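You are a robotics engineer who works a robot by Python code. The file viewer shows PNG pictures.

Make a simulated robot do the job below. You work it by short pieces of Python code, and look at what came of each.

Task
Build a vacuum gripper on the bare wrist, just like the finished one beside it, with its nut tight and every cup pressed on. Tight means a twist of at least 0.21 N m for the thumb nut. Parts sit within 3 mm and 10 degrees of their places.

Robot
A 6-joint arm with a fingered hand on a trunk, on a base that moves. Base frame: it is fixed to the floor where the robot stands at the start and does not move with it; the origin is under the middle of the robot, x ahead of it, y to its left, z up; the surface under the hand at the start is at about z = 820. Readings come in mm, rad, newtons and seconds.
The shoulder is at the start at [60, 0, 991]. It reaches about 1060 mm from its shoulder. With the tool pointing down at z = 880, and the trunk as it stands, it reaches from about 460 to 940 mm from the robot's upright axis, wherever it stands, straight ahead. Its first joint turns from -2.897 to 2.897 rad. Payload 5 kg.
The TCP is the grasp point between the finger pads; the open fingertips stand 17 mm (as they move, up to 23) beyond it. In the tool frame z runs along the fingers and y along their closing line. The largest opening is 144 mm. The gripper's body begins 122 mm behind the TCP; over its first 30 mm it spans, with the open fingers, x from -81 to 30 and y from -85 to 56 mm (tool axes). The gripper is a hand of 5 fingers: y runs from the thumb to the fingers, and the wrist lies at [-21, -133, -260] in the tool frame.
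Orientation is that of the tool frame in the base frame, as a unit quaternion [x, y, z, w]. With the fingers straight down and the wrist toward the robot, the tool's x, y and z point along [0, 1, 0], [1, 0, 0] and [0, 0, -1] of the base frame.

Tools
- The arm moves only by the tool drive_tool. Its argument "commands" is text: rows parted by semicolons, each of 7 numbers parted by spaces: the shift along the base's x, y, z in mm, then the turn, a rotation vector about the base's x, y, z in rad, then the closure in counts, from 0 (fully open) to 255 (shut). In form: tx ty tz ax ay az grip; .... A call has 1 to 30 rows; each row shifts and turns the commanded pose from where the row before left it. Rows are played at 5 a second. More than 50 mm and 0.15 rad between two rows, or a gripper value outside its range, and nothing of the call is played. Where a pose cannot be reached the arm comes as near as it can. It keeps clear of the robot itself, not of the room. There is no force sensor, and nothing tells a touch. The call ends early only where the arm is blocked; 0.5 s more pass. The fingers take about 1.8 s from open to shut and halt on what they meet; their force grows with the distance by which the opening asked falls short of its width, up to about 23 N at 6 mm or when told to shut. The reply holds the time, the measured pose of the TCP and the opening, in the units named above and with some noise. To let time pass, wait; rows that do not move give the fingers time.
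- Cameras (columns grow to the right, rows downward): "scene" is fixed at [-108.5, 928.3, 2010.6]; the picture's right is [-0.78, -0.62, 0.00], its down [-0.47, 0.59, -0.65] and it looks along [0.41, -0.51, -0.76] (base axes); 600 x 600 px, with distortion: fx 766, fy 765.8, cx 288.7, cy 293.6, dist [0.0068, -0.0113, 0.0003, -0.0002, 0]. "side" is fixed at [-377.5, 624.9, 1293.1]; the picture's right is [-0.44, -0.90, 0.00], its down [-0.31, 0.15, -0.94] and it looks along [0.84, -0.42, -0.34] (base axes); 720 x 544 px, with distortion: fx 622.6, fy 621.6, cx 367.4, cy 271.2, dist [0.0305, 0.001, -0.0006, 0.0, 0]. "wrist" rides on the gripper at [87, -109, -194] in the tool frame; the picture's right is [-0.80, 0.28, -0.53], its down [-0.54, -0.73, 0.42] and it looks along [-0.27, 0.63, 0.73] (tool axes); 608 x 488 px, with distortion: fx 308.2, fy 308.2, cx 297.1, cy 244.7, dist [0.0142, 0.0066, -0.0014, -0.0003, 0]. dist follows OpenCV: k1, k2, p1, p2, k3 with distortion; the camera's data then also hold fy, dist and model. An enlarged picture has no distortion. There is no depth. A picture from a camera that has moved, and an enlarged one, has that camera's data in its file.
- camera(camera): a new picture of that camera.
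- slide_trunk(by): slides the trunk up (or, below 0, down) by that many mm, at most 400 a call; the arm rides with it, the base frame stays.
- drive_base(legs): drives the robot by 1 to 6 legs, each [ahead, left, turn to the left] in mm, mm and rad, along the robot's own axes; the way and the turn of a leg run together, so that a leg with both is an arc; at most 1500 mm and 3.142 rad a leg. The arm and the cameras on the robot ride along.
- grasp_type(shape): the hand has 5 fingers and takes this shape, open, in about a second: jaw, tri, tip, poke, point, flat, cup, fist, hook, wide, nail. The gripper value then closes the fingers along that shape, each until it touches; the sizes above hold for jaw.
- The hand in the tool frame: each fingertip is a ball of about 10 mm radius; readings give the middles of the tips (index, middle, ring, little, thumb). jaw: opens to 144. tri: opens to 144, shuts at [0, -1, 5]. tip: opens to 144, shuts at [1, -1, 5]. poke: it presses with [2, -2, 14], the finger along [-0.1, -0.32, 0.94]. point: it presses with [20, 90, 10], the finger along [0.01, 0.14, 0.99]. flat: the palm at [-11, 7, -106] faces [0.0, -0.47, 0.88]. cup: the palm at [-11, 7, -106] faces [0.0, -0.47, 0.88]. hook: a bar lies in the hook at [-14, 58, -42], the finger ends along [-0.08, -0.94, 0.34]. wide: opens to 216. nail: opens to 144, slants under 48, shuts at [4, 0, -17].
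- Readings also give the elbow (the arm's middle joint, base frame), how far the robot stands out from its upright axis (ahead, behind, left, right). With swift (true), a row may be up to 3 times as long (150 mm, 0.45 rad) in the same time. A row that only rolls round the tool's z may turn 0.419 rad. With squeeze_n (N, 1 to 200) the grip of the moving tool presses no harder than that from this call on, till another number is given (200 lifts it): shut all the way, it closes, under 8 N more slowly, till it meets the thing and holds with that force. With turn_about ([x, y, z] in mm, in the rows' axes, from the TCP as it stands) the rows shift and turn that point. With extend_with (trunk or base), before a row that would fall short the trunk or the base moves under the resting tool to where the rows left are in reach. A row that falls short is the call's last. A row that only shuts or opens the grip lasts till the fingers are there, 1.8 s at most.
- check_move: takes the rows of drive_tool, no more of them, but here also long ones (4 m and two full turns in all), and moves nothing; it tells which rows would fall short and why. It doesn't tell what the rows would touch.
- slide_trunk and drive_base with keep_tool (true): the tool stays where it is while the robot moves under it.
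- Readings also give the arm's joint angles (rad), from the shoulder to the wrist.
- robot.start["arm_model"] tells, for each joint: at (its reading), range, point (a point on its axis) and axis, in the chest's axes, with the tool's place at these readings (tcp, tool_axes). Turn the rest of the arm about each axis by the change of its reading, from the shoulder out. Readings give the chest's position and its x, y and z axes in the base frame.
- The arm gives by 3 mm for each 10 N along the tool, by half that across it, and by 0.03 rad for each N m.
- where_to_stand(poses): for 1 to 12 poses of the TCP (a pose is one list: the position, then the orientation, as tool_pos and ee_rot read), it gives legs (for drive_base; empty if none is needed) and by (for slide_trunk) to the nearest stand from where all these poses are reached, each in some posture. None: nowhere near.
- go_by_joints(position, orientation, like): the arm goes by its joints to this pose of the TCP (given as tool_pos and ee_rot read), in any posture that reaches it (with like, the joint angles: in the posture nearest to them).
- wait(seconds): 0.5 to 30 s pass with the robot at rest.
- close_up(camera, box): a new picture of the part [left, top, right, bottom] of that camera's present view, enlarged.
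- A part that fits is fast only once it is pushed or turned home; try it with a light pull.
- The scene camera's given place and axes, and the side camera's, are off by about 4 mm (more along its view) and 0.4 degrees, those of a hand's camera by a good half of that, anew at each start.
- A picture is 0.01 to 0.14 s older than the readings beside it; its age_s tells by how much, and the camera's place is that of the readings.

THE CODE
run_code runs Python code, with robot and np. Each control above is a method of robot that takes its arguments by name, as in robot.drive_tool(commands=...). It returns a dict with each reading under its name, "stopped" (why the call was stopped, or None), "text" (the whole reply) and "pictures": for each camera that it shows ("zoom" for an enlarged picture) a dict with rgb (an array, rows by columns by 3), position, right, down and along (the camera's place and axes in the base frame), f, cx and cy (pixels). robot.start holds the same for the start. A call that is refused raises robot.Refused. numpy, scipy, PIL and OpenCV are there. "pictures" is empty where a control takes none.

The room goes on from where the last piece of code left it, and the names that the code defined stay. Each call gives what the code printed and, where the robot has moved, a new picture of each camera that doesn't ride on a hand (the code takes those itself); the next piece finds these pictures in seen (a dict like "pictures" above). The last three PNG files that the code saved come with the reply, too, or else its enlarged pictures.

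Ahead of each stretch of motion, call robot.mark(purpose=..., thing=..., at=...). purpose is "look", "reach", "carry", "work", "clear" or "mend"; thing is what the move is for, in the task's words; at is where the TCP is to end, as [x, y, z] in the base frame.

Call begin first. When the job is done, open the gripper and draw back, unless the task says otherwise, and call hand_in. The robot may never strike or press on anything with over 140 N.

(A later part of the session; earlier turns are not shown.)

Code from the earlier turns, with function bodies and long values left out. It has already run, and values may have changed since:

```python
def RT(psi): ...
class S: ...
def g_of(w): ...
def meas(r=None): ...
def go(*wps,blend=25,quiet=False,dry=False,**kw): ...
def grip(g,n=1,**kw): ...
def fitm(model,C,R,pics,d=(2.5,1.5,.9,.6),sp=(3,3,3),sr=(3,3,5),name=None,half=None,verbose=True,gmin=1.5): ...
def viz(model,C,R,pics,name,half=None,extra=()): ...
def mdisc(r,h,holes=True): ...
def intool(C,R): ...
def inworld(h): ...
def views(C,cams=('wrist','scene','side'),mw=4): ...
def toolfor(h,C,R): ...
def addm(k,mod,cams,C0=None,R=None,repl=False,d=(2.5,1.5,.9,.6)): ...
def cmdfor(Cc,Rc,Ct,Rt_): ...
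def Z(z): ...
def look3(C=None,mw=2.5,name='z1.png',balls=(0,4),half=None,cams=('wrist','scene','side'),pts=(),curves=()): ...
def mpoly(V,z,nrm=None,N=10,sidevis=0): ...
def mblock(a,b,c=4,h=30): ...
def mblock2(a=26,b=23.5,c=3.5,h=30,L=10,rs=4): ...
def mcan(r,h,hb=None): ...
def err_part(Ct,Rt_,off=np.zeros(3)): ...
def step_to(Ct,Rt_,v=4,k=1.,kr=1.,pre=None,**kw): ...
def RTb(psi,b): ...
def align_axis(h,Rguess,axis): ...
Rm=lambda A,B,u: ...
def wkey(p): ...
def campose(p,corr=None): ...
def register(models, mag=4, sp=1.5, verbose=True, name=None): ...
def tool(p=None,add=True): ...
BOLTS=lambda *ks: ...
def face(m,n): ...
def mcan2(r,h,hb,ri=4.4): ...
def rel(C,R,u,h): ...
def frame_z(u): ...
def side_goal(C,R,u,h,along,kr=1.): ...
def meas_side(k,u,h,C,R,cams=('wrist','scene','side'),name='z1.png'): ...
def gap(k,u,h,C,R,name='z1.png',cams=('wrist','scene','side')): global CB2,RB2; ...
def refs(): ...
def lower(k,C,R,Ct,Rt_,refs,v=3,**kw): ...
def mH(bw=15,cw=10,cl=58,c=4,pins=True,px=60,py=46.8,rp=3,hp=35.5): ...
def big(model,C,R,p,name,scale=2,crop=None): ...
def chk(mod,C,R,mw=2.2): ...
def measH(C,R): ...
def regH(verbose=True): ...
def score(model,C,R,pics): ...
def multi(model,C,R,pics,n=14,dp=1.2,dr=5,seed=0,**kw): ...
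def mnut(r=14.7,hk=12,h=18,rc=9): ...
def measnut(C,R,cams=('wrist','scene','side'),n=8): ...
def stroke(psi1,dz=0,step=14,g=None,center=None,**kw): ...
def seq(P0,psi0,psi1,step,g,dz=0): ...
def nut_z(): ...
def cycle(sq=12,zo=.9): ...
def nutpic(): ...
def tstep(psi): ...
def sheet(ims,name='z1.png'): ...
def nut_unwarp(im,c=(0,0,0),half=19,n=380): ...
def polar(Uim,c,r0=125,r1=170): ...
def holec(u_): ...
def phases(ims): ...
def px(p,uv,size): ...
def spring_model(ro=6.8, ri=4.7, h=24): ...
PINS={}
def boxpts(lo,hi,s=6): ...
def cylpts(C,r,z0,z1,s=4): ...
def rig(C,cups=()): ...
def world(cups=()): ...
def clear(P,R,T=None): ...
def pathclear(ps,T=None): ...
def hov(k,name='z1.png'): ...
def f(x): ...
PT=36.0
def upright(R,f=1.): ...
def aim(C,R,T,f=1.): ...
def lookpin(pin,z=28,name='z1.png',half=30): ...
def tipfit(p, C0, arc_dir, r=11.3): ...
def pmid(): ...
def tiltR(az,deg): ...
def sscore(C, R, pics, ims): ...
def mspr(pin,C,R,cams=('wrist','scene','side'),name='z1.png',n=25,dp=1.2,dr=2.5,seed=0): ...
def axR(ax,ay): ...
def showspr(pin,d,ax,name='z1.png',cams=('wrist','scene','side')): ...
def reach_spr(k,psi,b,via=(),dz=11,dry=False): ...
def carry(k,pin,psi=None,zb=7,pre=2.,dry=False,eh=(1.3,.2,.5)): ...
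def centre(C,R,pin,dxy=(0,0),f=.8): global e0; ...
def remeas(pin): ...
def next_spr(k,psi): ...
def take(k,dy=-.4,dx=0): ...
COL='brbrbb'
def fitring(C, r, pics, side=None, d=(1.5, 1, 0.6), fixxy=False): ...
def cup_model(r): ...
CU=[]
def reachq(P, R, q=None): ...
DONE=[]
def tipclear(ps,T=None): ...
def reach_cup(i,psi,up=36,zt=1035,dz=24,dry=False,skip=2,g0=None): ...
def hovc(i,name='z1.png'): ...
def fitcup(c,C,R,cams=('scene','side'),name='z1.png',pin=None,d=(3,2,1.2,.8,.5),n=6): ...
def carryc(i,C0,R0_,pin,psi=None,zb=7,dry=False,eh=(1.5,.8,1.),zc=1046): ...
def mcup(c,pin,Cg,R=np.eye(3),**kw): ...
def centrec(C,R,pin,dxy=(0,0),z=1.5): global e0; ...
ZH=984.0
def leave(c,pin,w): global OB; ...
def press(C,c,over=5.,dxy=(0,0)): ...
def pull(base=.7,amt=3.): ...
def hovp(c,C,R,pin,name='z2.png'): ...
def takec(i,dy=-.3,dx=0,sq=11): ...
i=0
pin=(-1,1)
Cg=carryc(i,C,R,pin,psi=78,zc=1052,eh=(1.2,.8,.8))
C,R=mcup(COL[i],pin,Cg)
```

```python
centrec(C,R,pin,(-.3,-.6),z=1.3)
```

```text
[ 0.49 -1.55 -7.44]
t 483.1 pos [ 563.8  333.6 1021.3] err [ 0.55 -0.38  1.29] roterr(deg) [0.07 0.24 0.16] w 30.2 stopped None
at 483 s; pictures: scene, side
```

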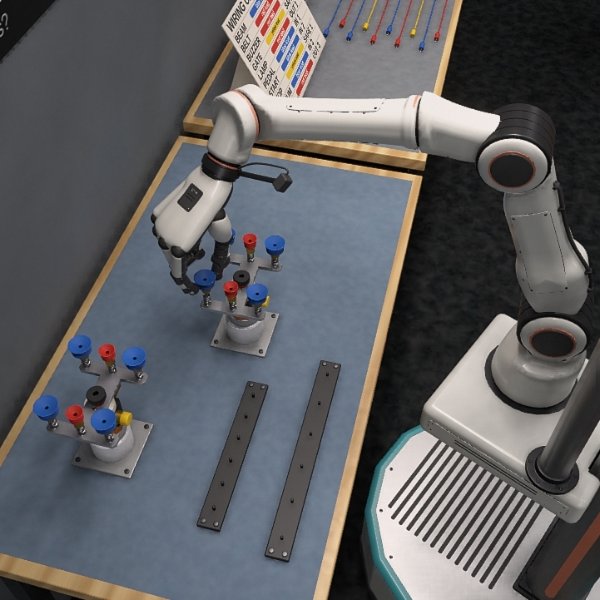

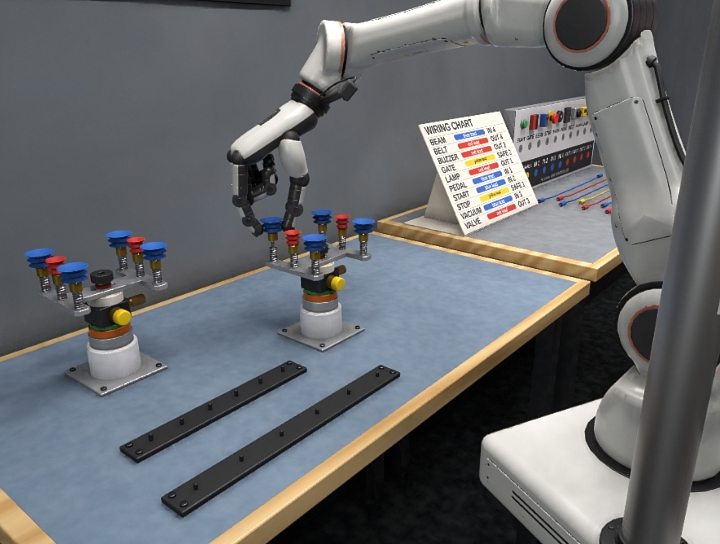

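```python
C,R=mcup(COL[i],pin,PINS[pin]+Z(PT+1.3))
```

```text
1417 [562.57 333.38 996.36] [ 0.13 -0.17 57.3 ]
  1417 [562.57 333.38 996.37] [ 0.13 -0.18 57.3 ]
  1417 [562.58 333.38 996.36] [ 0.12 -0.19 57.3 ]
bottom - pin top [-0.77 -0.67  0.9 ] axis [ 0.13 -0.17] hand err [ 0.55 -0.38  1.29]
at 483 s; pictures: z1.png
```

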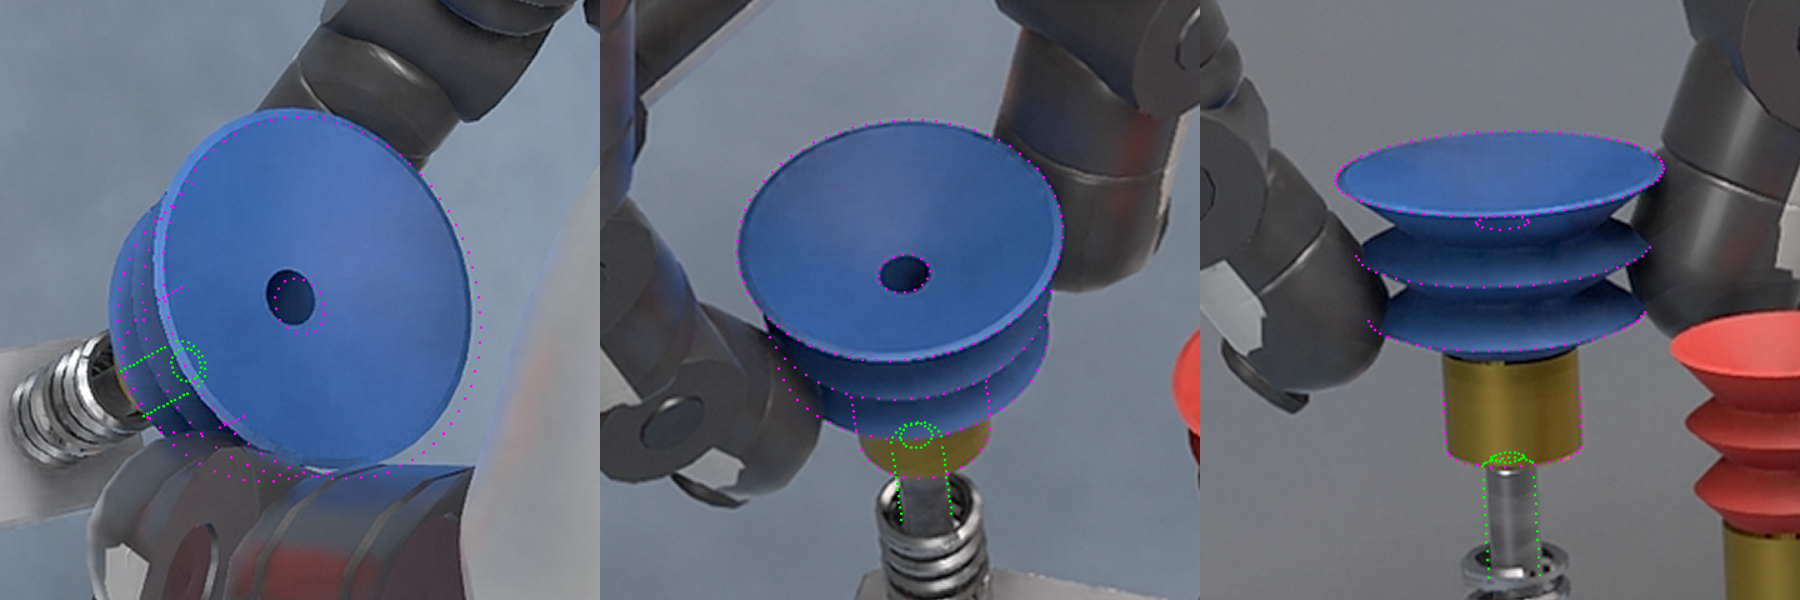

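```python
go((S.P+np.array([.9,.6,0.]),None,None,5))
```

```text
t 483.8 pos [ 565.6  334.1 1020.7] err [ 1.45 -0.48  0.69] roterr(deg) [-0.06  0.14  0.05] w 29.8 stopped None
at 484 s; pictures: scene, side
```

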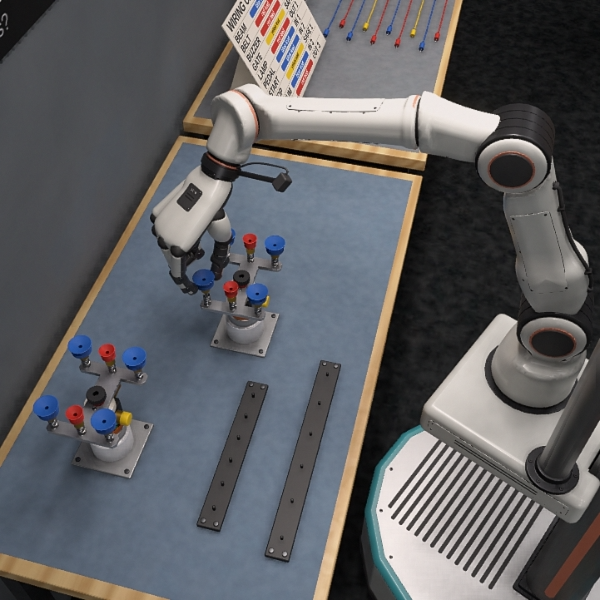

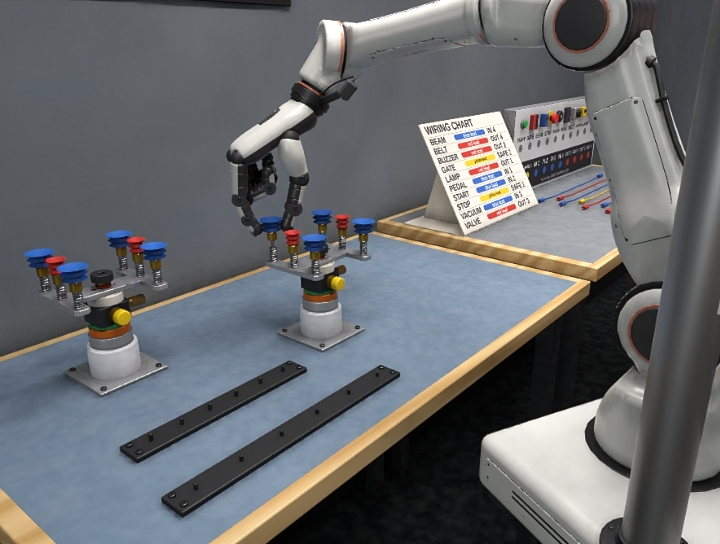

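```python
C,R=mcup(COL[i],pin,PINS[pin]+Z(PT+.9))
```

```text
1423 [563.31 334.23 997.14] [ 0.42  1.41 57.28]
  1423 [563.31 334.24 997.14] [ 0.42  1.39 57.28]
  1423 [563.32 334.25 997.14] [ 0.42  1.38 57.28]
bottom - pin top [-0.03  0.19  1.68] axis [0.42 1.41] hand err [ 1.45 -0.48  0.69]
at 484 s; pictures: z1.png
```

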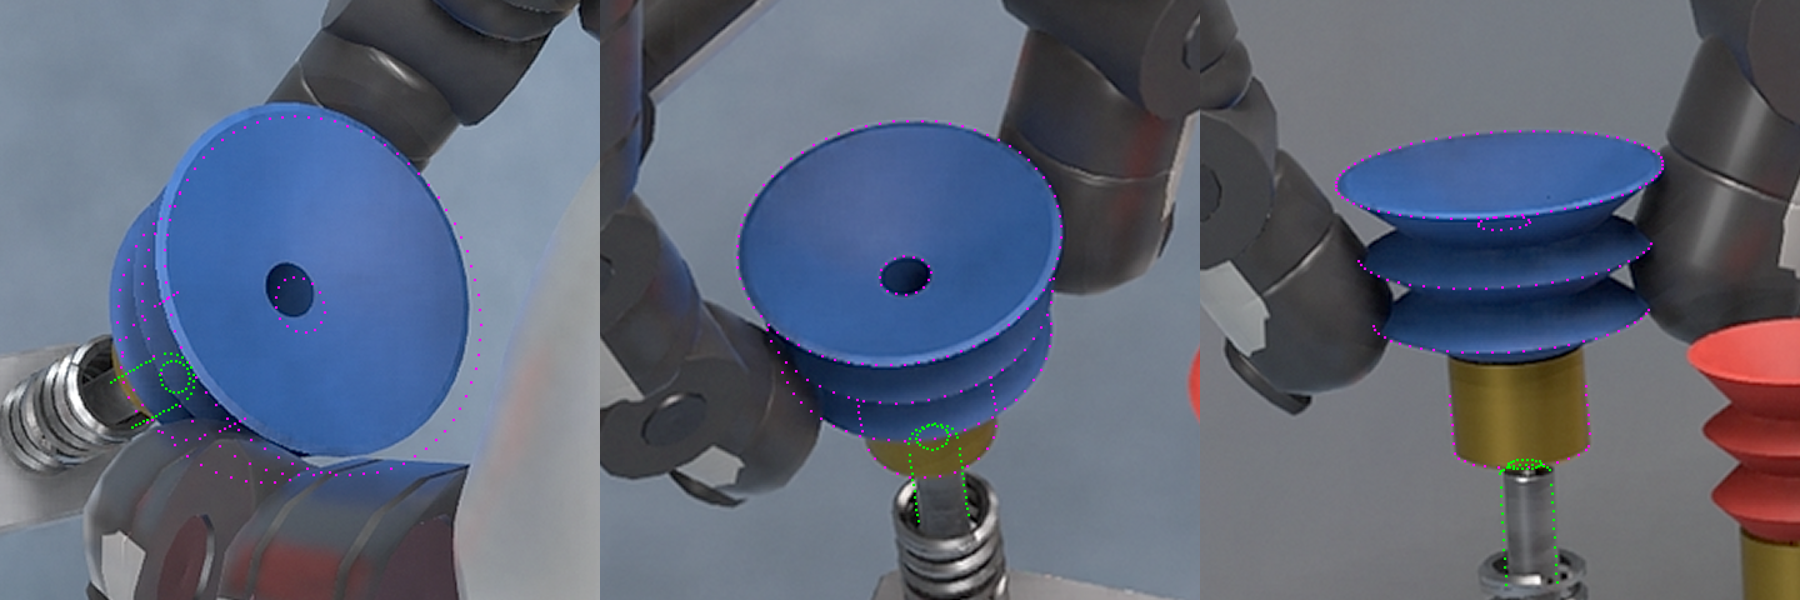

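```python
press(C,'b',5.,(0,-.3))
```

```text
t 485.6 pos [ 565.4  334.5 1006.2] err [1.25 0.22 4.33] roterr(deg) [ 0.38 -0.02  0.05] w 26.9 stopped None
[0.5, 21.3, 4.7] [0.3, -22.4, 4.1]
at 486 s; pictures: scene, side
```

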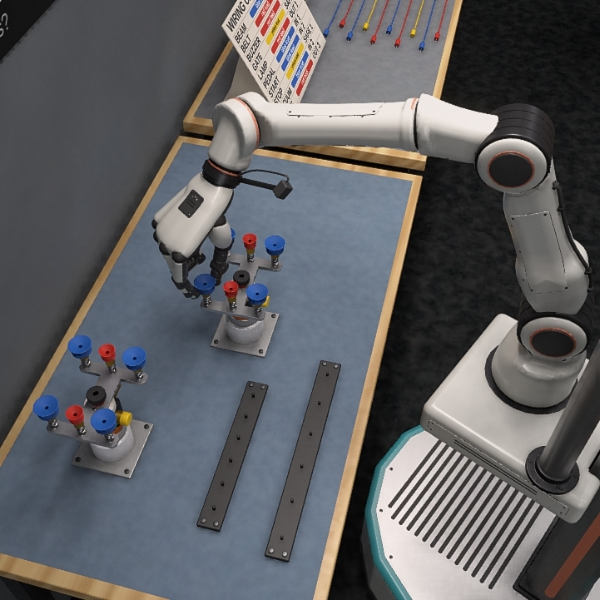

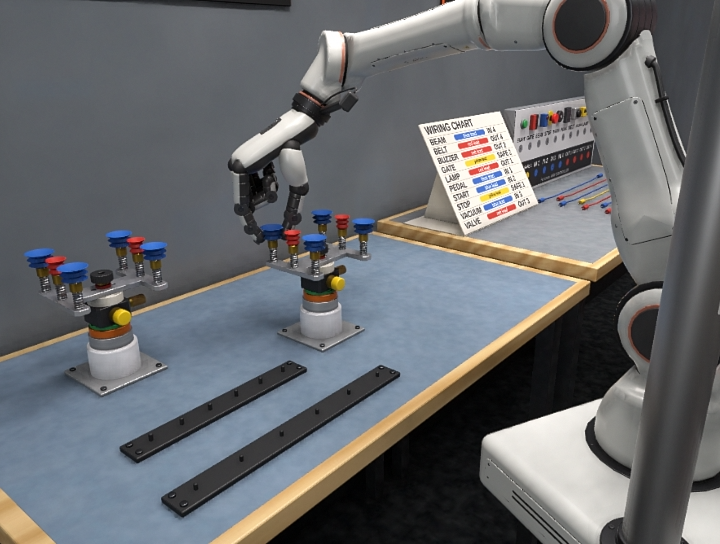

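```python
C,R=mcup(COL[i],pin,PINS[pin]+Z(PT-11));print(C,ZH)
```

```text
1351 [563.76 333.6  983.97] [-0.09 -0.01 57.3 ]
  1351 [563.75 333.61 983.97] [-0.08 -0.01 57.3 ]
  1350 [563.75 333.6  983.97] [-0.08 -0.   57.3 ]
bottom - pin top [  0.42  -0.45 -11.49] axis [-0.09 -0.01] hand err [1.25 0.22 4.33]
[563.76 333.6  983.97] 984.0
at 486 s; pictures: z1.png
```

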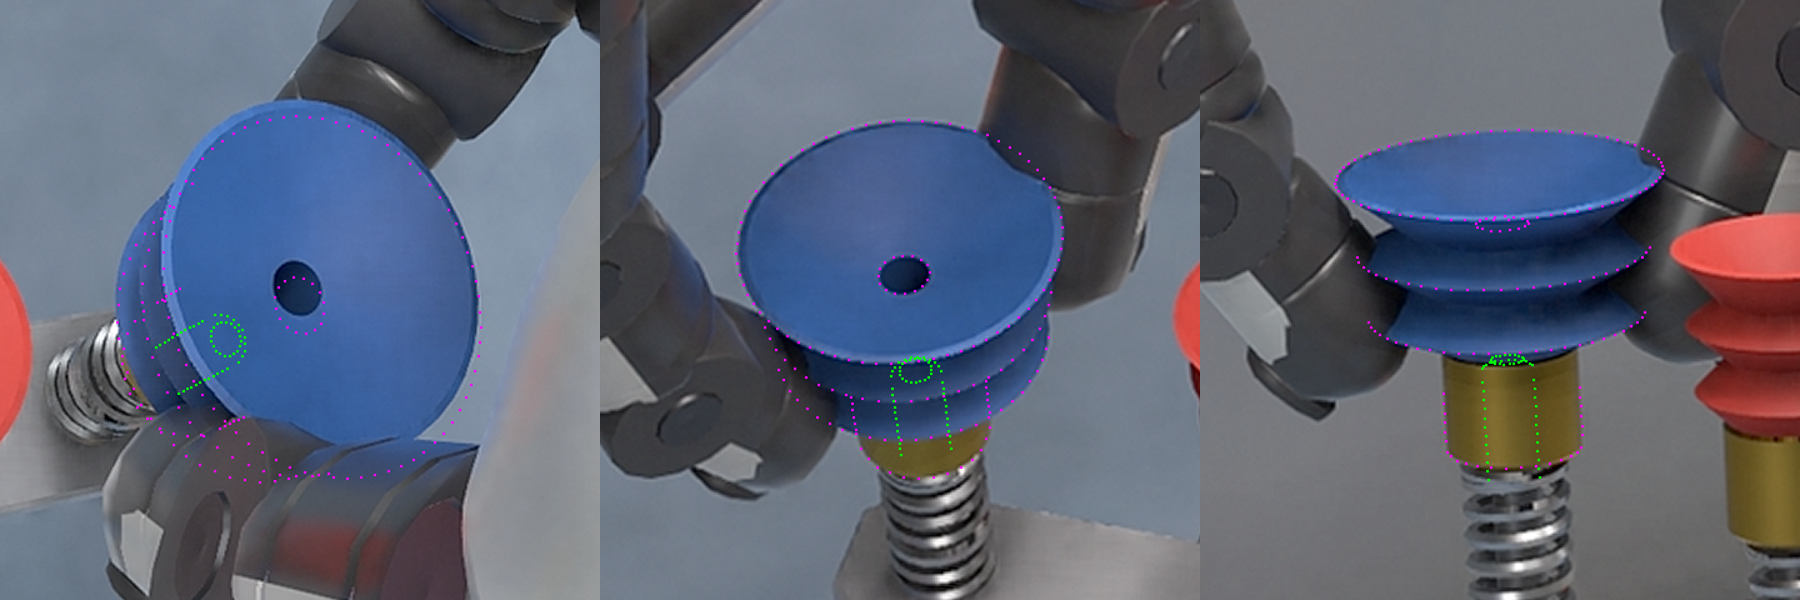

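```python
robot.mark(purpose='work',thing='blue cup',at=[float(v) for v in S.P+Z(6.3)])
e=(meas()[0]-S.P)[2];print(e)
go((S.P+Z(e-.6+2.6),None,None,4.),squeeze_n=2)
print(S.last['fingertips'][0],S.last['fingertips'][4],meas()[0]-S.P)
```

```text
4.328231098423089
t 486.5 pos [ 565.2  335.3 1008.5] err [1.05 1.02 0.3 ] roterr(deg) [0.07 0.24 0.16] w 25.5 stopped None
[-0.1, 21.8, 6.6] [0.2, -24.4, 3.9] [1.05 1.02 0.3 ]
at 486 s; pictures: scene, side
```

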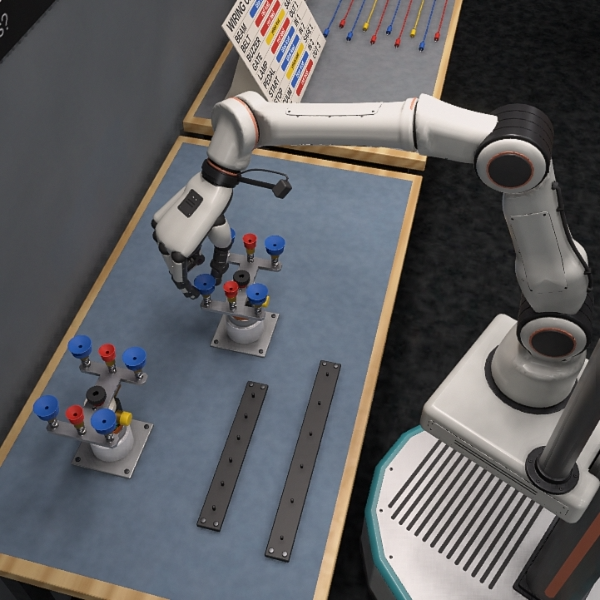

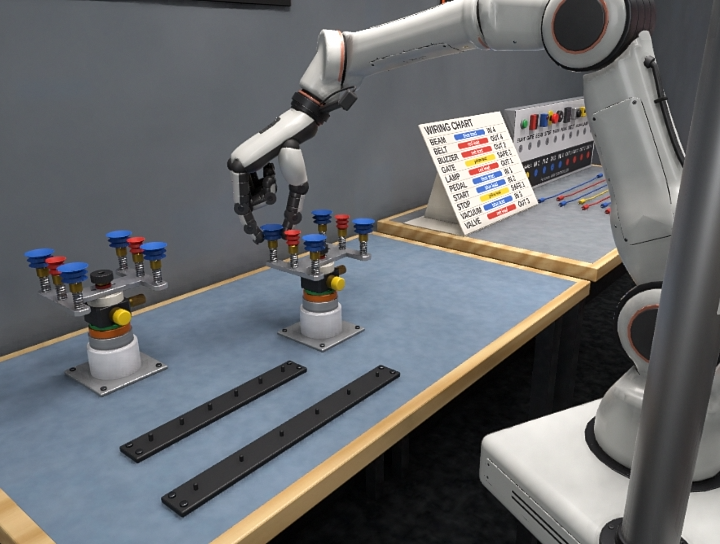

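```python
C,R=mcup(COL[i],pin,PINS[pin]+Z(PT-11));print(C,ZH)
```

```text
1378 [563.76 333.63 983.98] [-0.09 -0.04 57.3 ]
  1378 [563.76 333.63 983.98] [-0.1  -0.04 57.3 ]
  1378 [563.76 333.63 983.98] [-0.09 -0.04 57.3 ]
bottom - pin top [  0.42  -0.42 -11.48] axis [-0.09 -0.04] hand err [1.05 1.02 0.3 ]
[563.76 333.63 983.98] 984.0
at 486 s; pictures: z1.png
```

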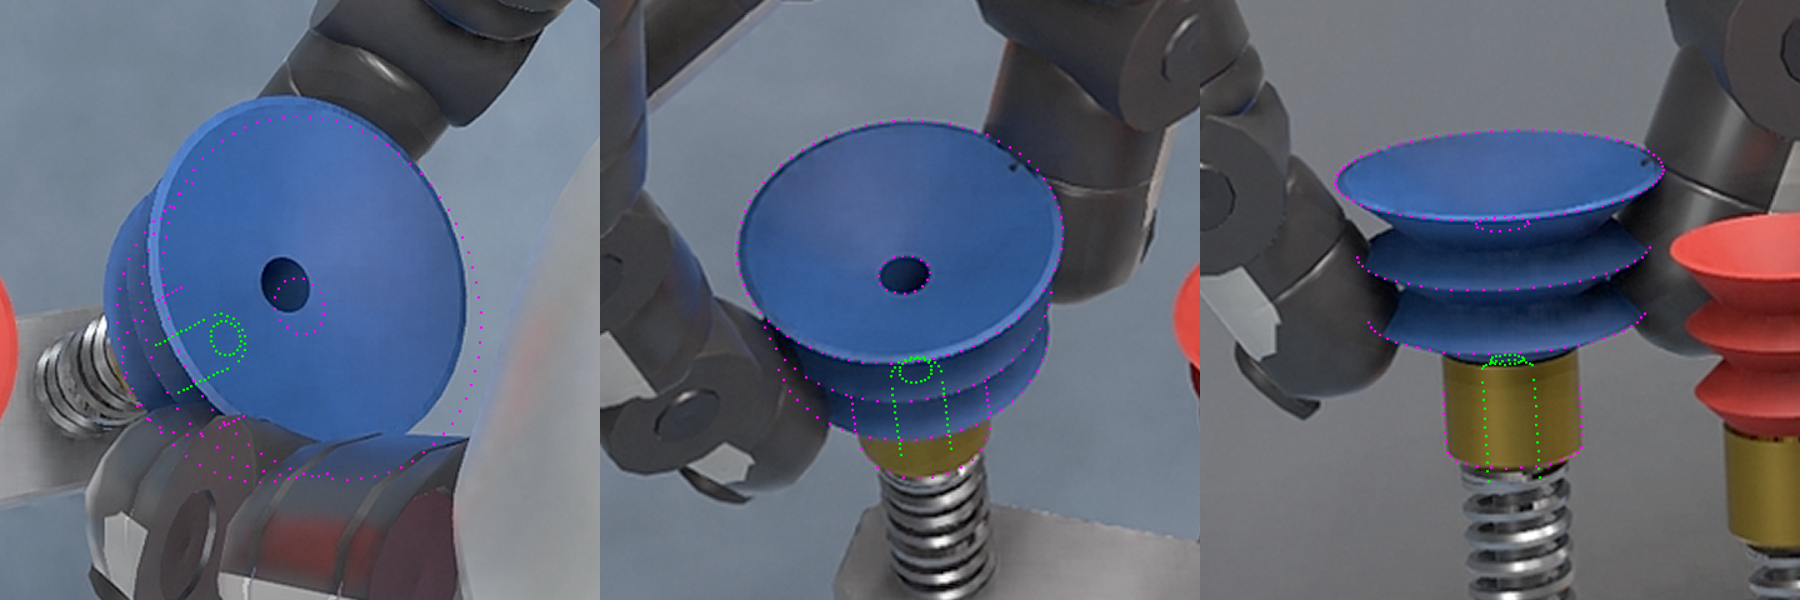

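```python
END=np.array([470.,215.,1170.])
robot.mark(purpose='clear',thing='blue cup',at=[float(v) for v in END])
grip(g_of(52),1,quiet=True,squeeze_n=200);print(S.last['fingertips'][0],S.last['fingertips'][4])
DONE.append(pin);OB=world(DONE)
wps=[(S.P+Z(58),None,None,20),(END,RT(62),0,42)]
ps=go(*wps,dry=True,blend=40);c1,c2=pathclear(ps),tipclear(ps[2:]);print(c1,c2,[(np.round(p,0).tolist(),round(float(g))) for p,r,g in ps])
if c1>12 and c2>10: go(*wps,blend=40)
```

```text
[0.3, 36.1, 6.2] [0.6, -37.1, 3.9]
{'n': 10, 'err': 0.0, 'jump': np.float64(0.08), 'margin': np.float64(0.92), 'q': array([-0.23, -0.19,  0.  ,  1.65,  0.06,  1.5 , -1.33])}
33.8 18.3 [([564.0, 334.0, 1018.0], 163), ([564.0, 334.0, 1037.0], 163), ([563.0, 332.0, 1056.0], 163), ([555.0, 323.0, 1076.0], 147), ([540.0, 303.0, 1093.0], 121), ([524.0, 284.0, 1110.0], 94), ([509.0, 264.0, 1127.0], 67), ([493.0, 244.0, 1144.0], 40), ([478.0, 225.0, 1161.0], 13), ([470.0, 215.0, 1170.0], 0)]
t 490.7 pos [ 469.2  216.9 1170.9] err [-0.8  1.9  0.9] roterr(deg) [0.03 0.11 0.23] w 129.1 stopped None
at 491 s; pictures: scene, side
```

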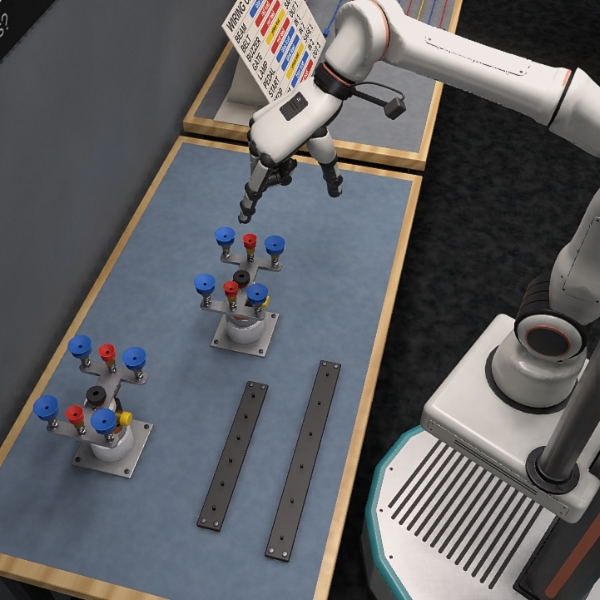

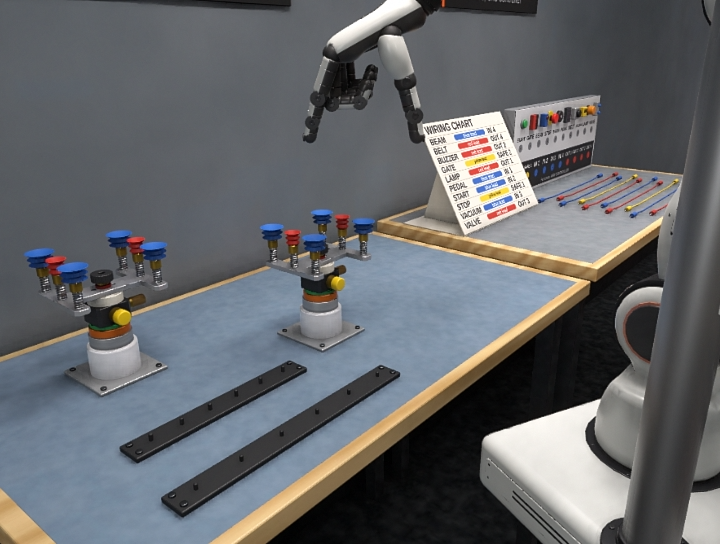

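```python
for p in [(1,1),(1,0),(1,-1),(-1,1),(-1,0),(-1,-1)]:
    c='r' if p[1]==0 else 'b'
    import io,contextlib
    with contextlib.redirect_stdout(io.StringIO()):
        C,R=fitcup(c,np.array([*PINS[p][:2],984.3]),np.eye(3),pin=p)
    print(p,c,np.round(C-PINS[p],2),np.round(C[2],2),np.round(R[:2,2]*57.3,2))
try: print('nut',nut_z())
except Exception as e: print(e)
from PIL import Image
def cu(cam,box): return robot.close_up(camera=cam,box=box)['pictures']['zoom']['rgb']
a=cu('side',[15,215,185,405]);b=cu('side',[245,195,395,362])
h=900
def rs(x): 
    im=Image.fromarray(x);return np.array(im.resize((int(im.width*h/im.height),h),Image.LANCZOS))
Image.fromarray(np.hstack([rs(a),rs(b)])).save('f1.png')
a=cu('scene',[20,325,170,485]);b=cu('scene',[175,215,310,362])
Image.fromarray(np.hstack([rs(a),rs(b)])).save('f2.png')
```

```text
(1, 1) b [-0.11 -0.6  24.66] 984.12 [-0.1   0.03]
(1, 0) r [-0.16 -0.38 24.62] 984.08 [-0.12  0.06]
(1, -1) b [-0.2  -0.14 24.55] 984.01 [-0.1  -0.05]
(-1, 1) b [ 0.48 -0.54 24.5 ] 983.96 [-0.11  0.03]
(-1, 0) r [ 0.26 -0.27 24.54] 984.0 [-0.07 -0.05]
(-1, -1) b [ 0.28 -0.1  24.43] 983.89 [ 0.01 -0.02]
nut [ -0.2    0.05 981.54]
nut [546.55 259.75 981.54]
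at 491 s; pictures: z1.png, f2.png
```

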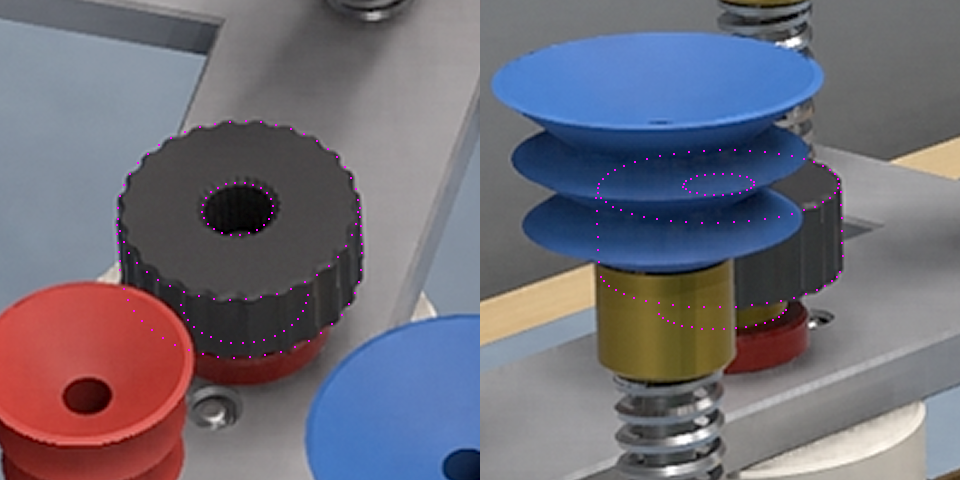

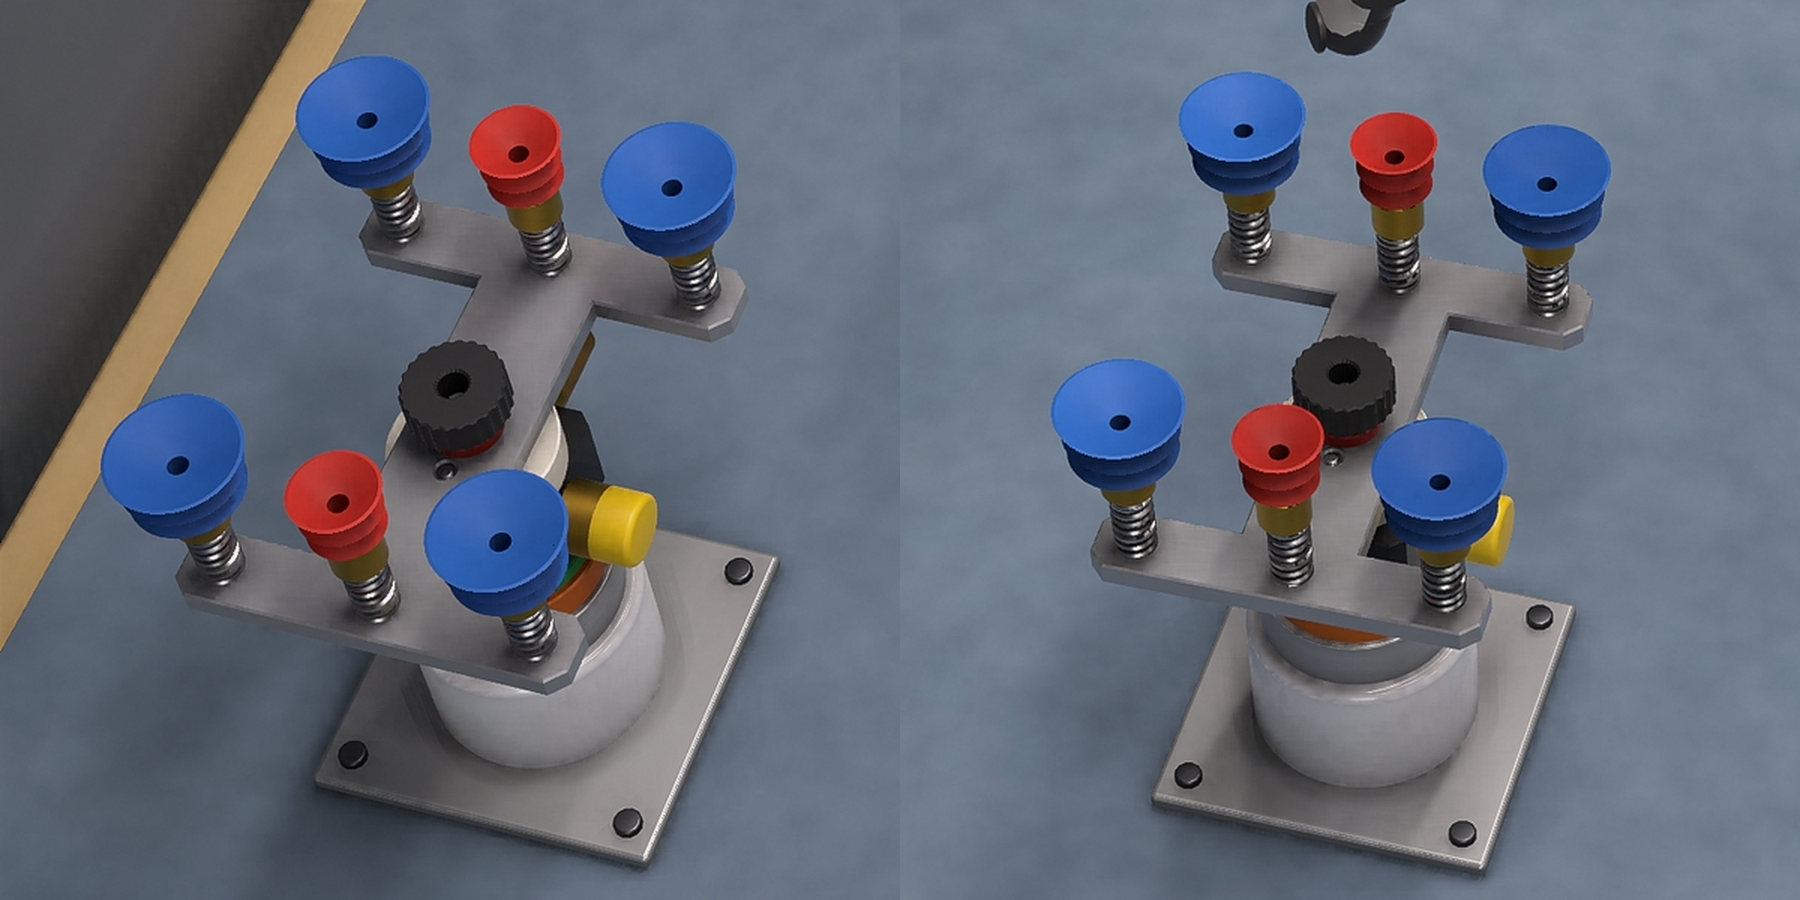

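```python
a=cu('side',[15,215,185,405]);b=cu('side',[245,195,395,362])
Image.fromarray(np.hstack([rs(a),rs(b)])).save('f3.png')
a=cu('side',[72,265,156,349]);b=cu('side',[287,246,359,318])
Image.fromarray(np.hstack([rs(a),rs(b)])).save('f4.png')
```

```text
at 491 s; pictures: none, as the robot has not moved
```

View f3.png

```text
The path f3.png is not an absolute path, it should start with `/`. Maybe you meant /f3.png?
```

```python
import os;print(os.getcwd(),[f for f in os.listdir('.') if f.startswith('f')])
for s,d in(('f3.png','z1.png'),('f4.png','z2.png')):
    im=Image.open(s);print(im.size);im.resize((int(im.width*.8),int(im.height*.8)),Image.LANCZOS).save(d)
```

```text
/workdir/runs/start0 ['f3.png', 'f2.png', 'f4.png', 'f1.png']
(2372, 900)
(2372, 900)
at 491 s; pictures: z1.png, z2.png
```

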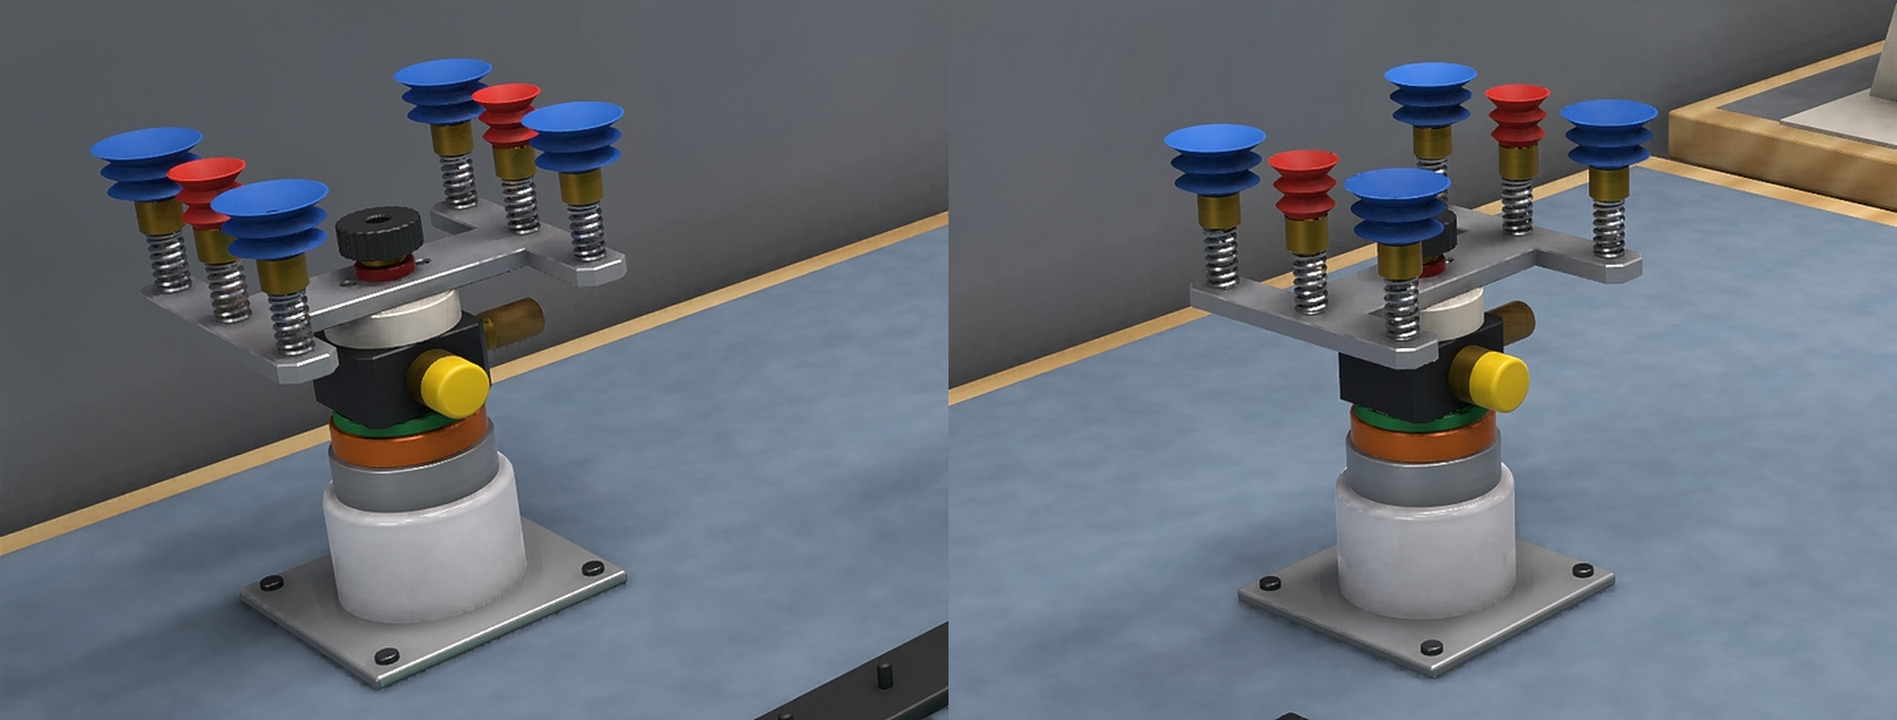

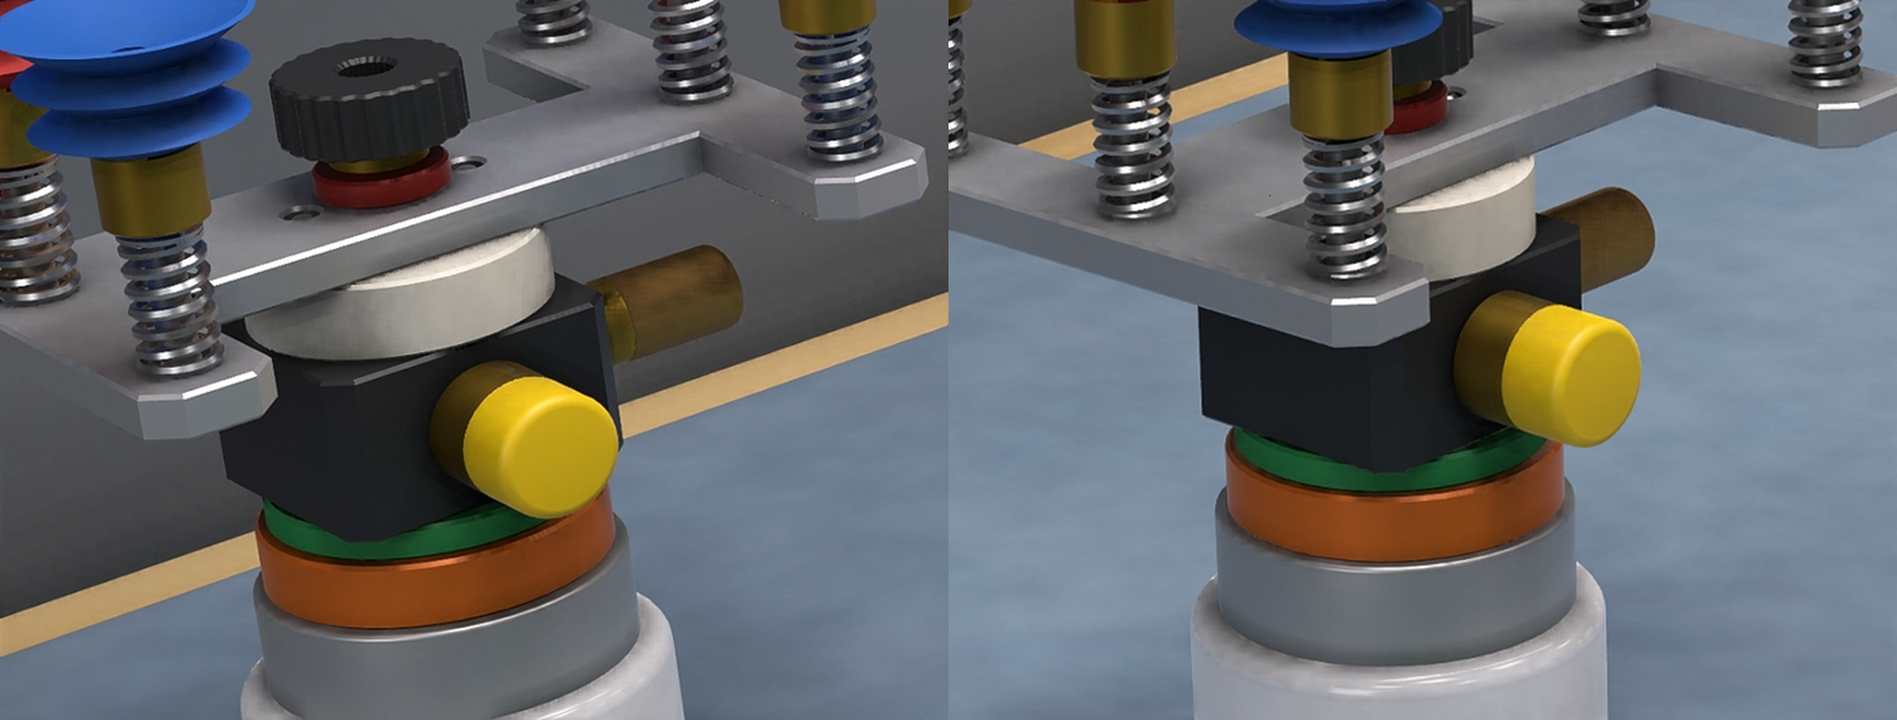

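Request:
hand_in()

```text
Handed in.
```

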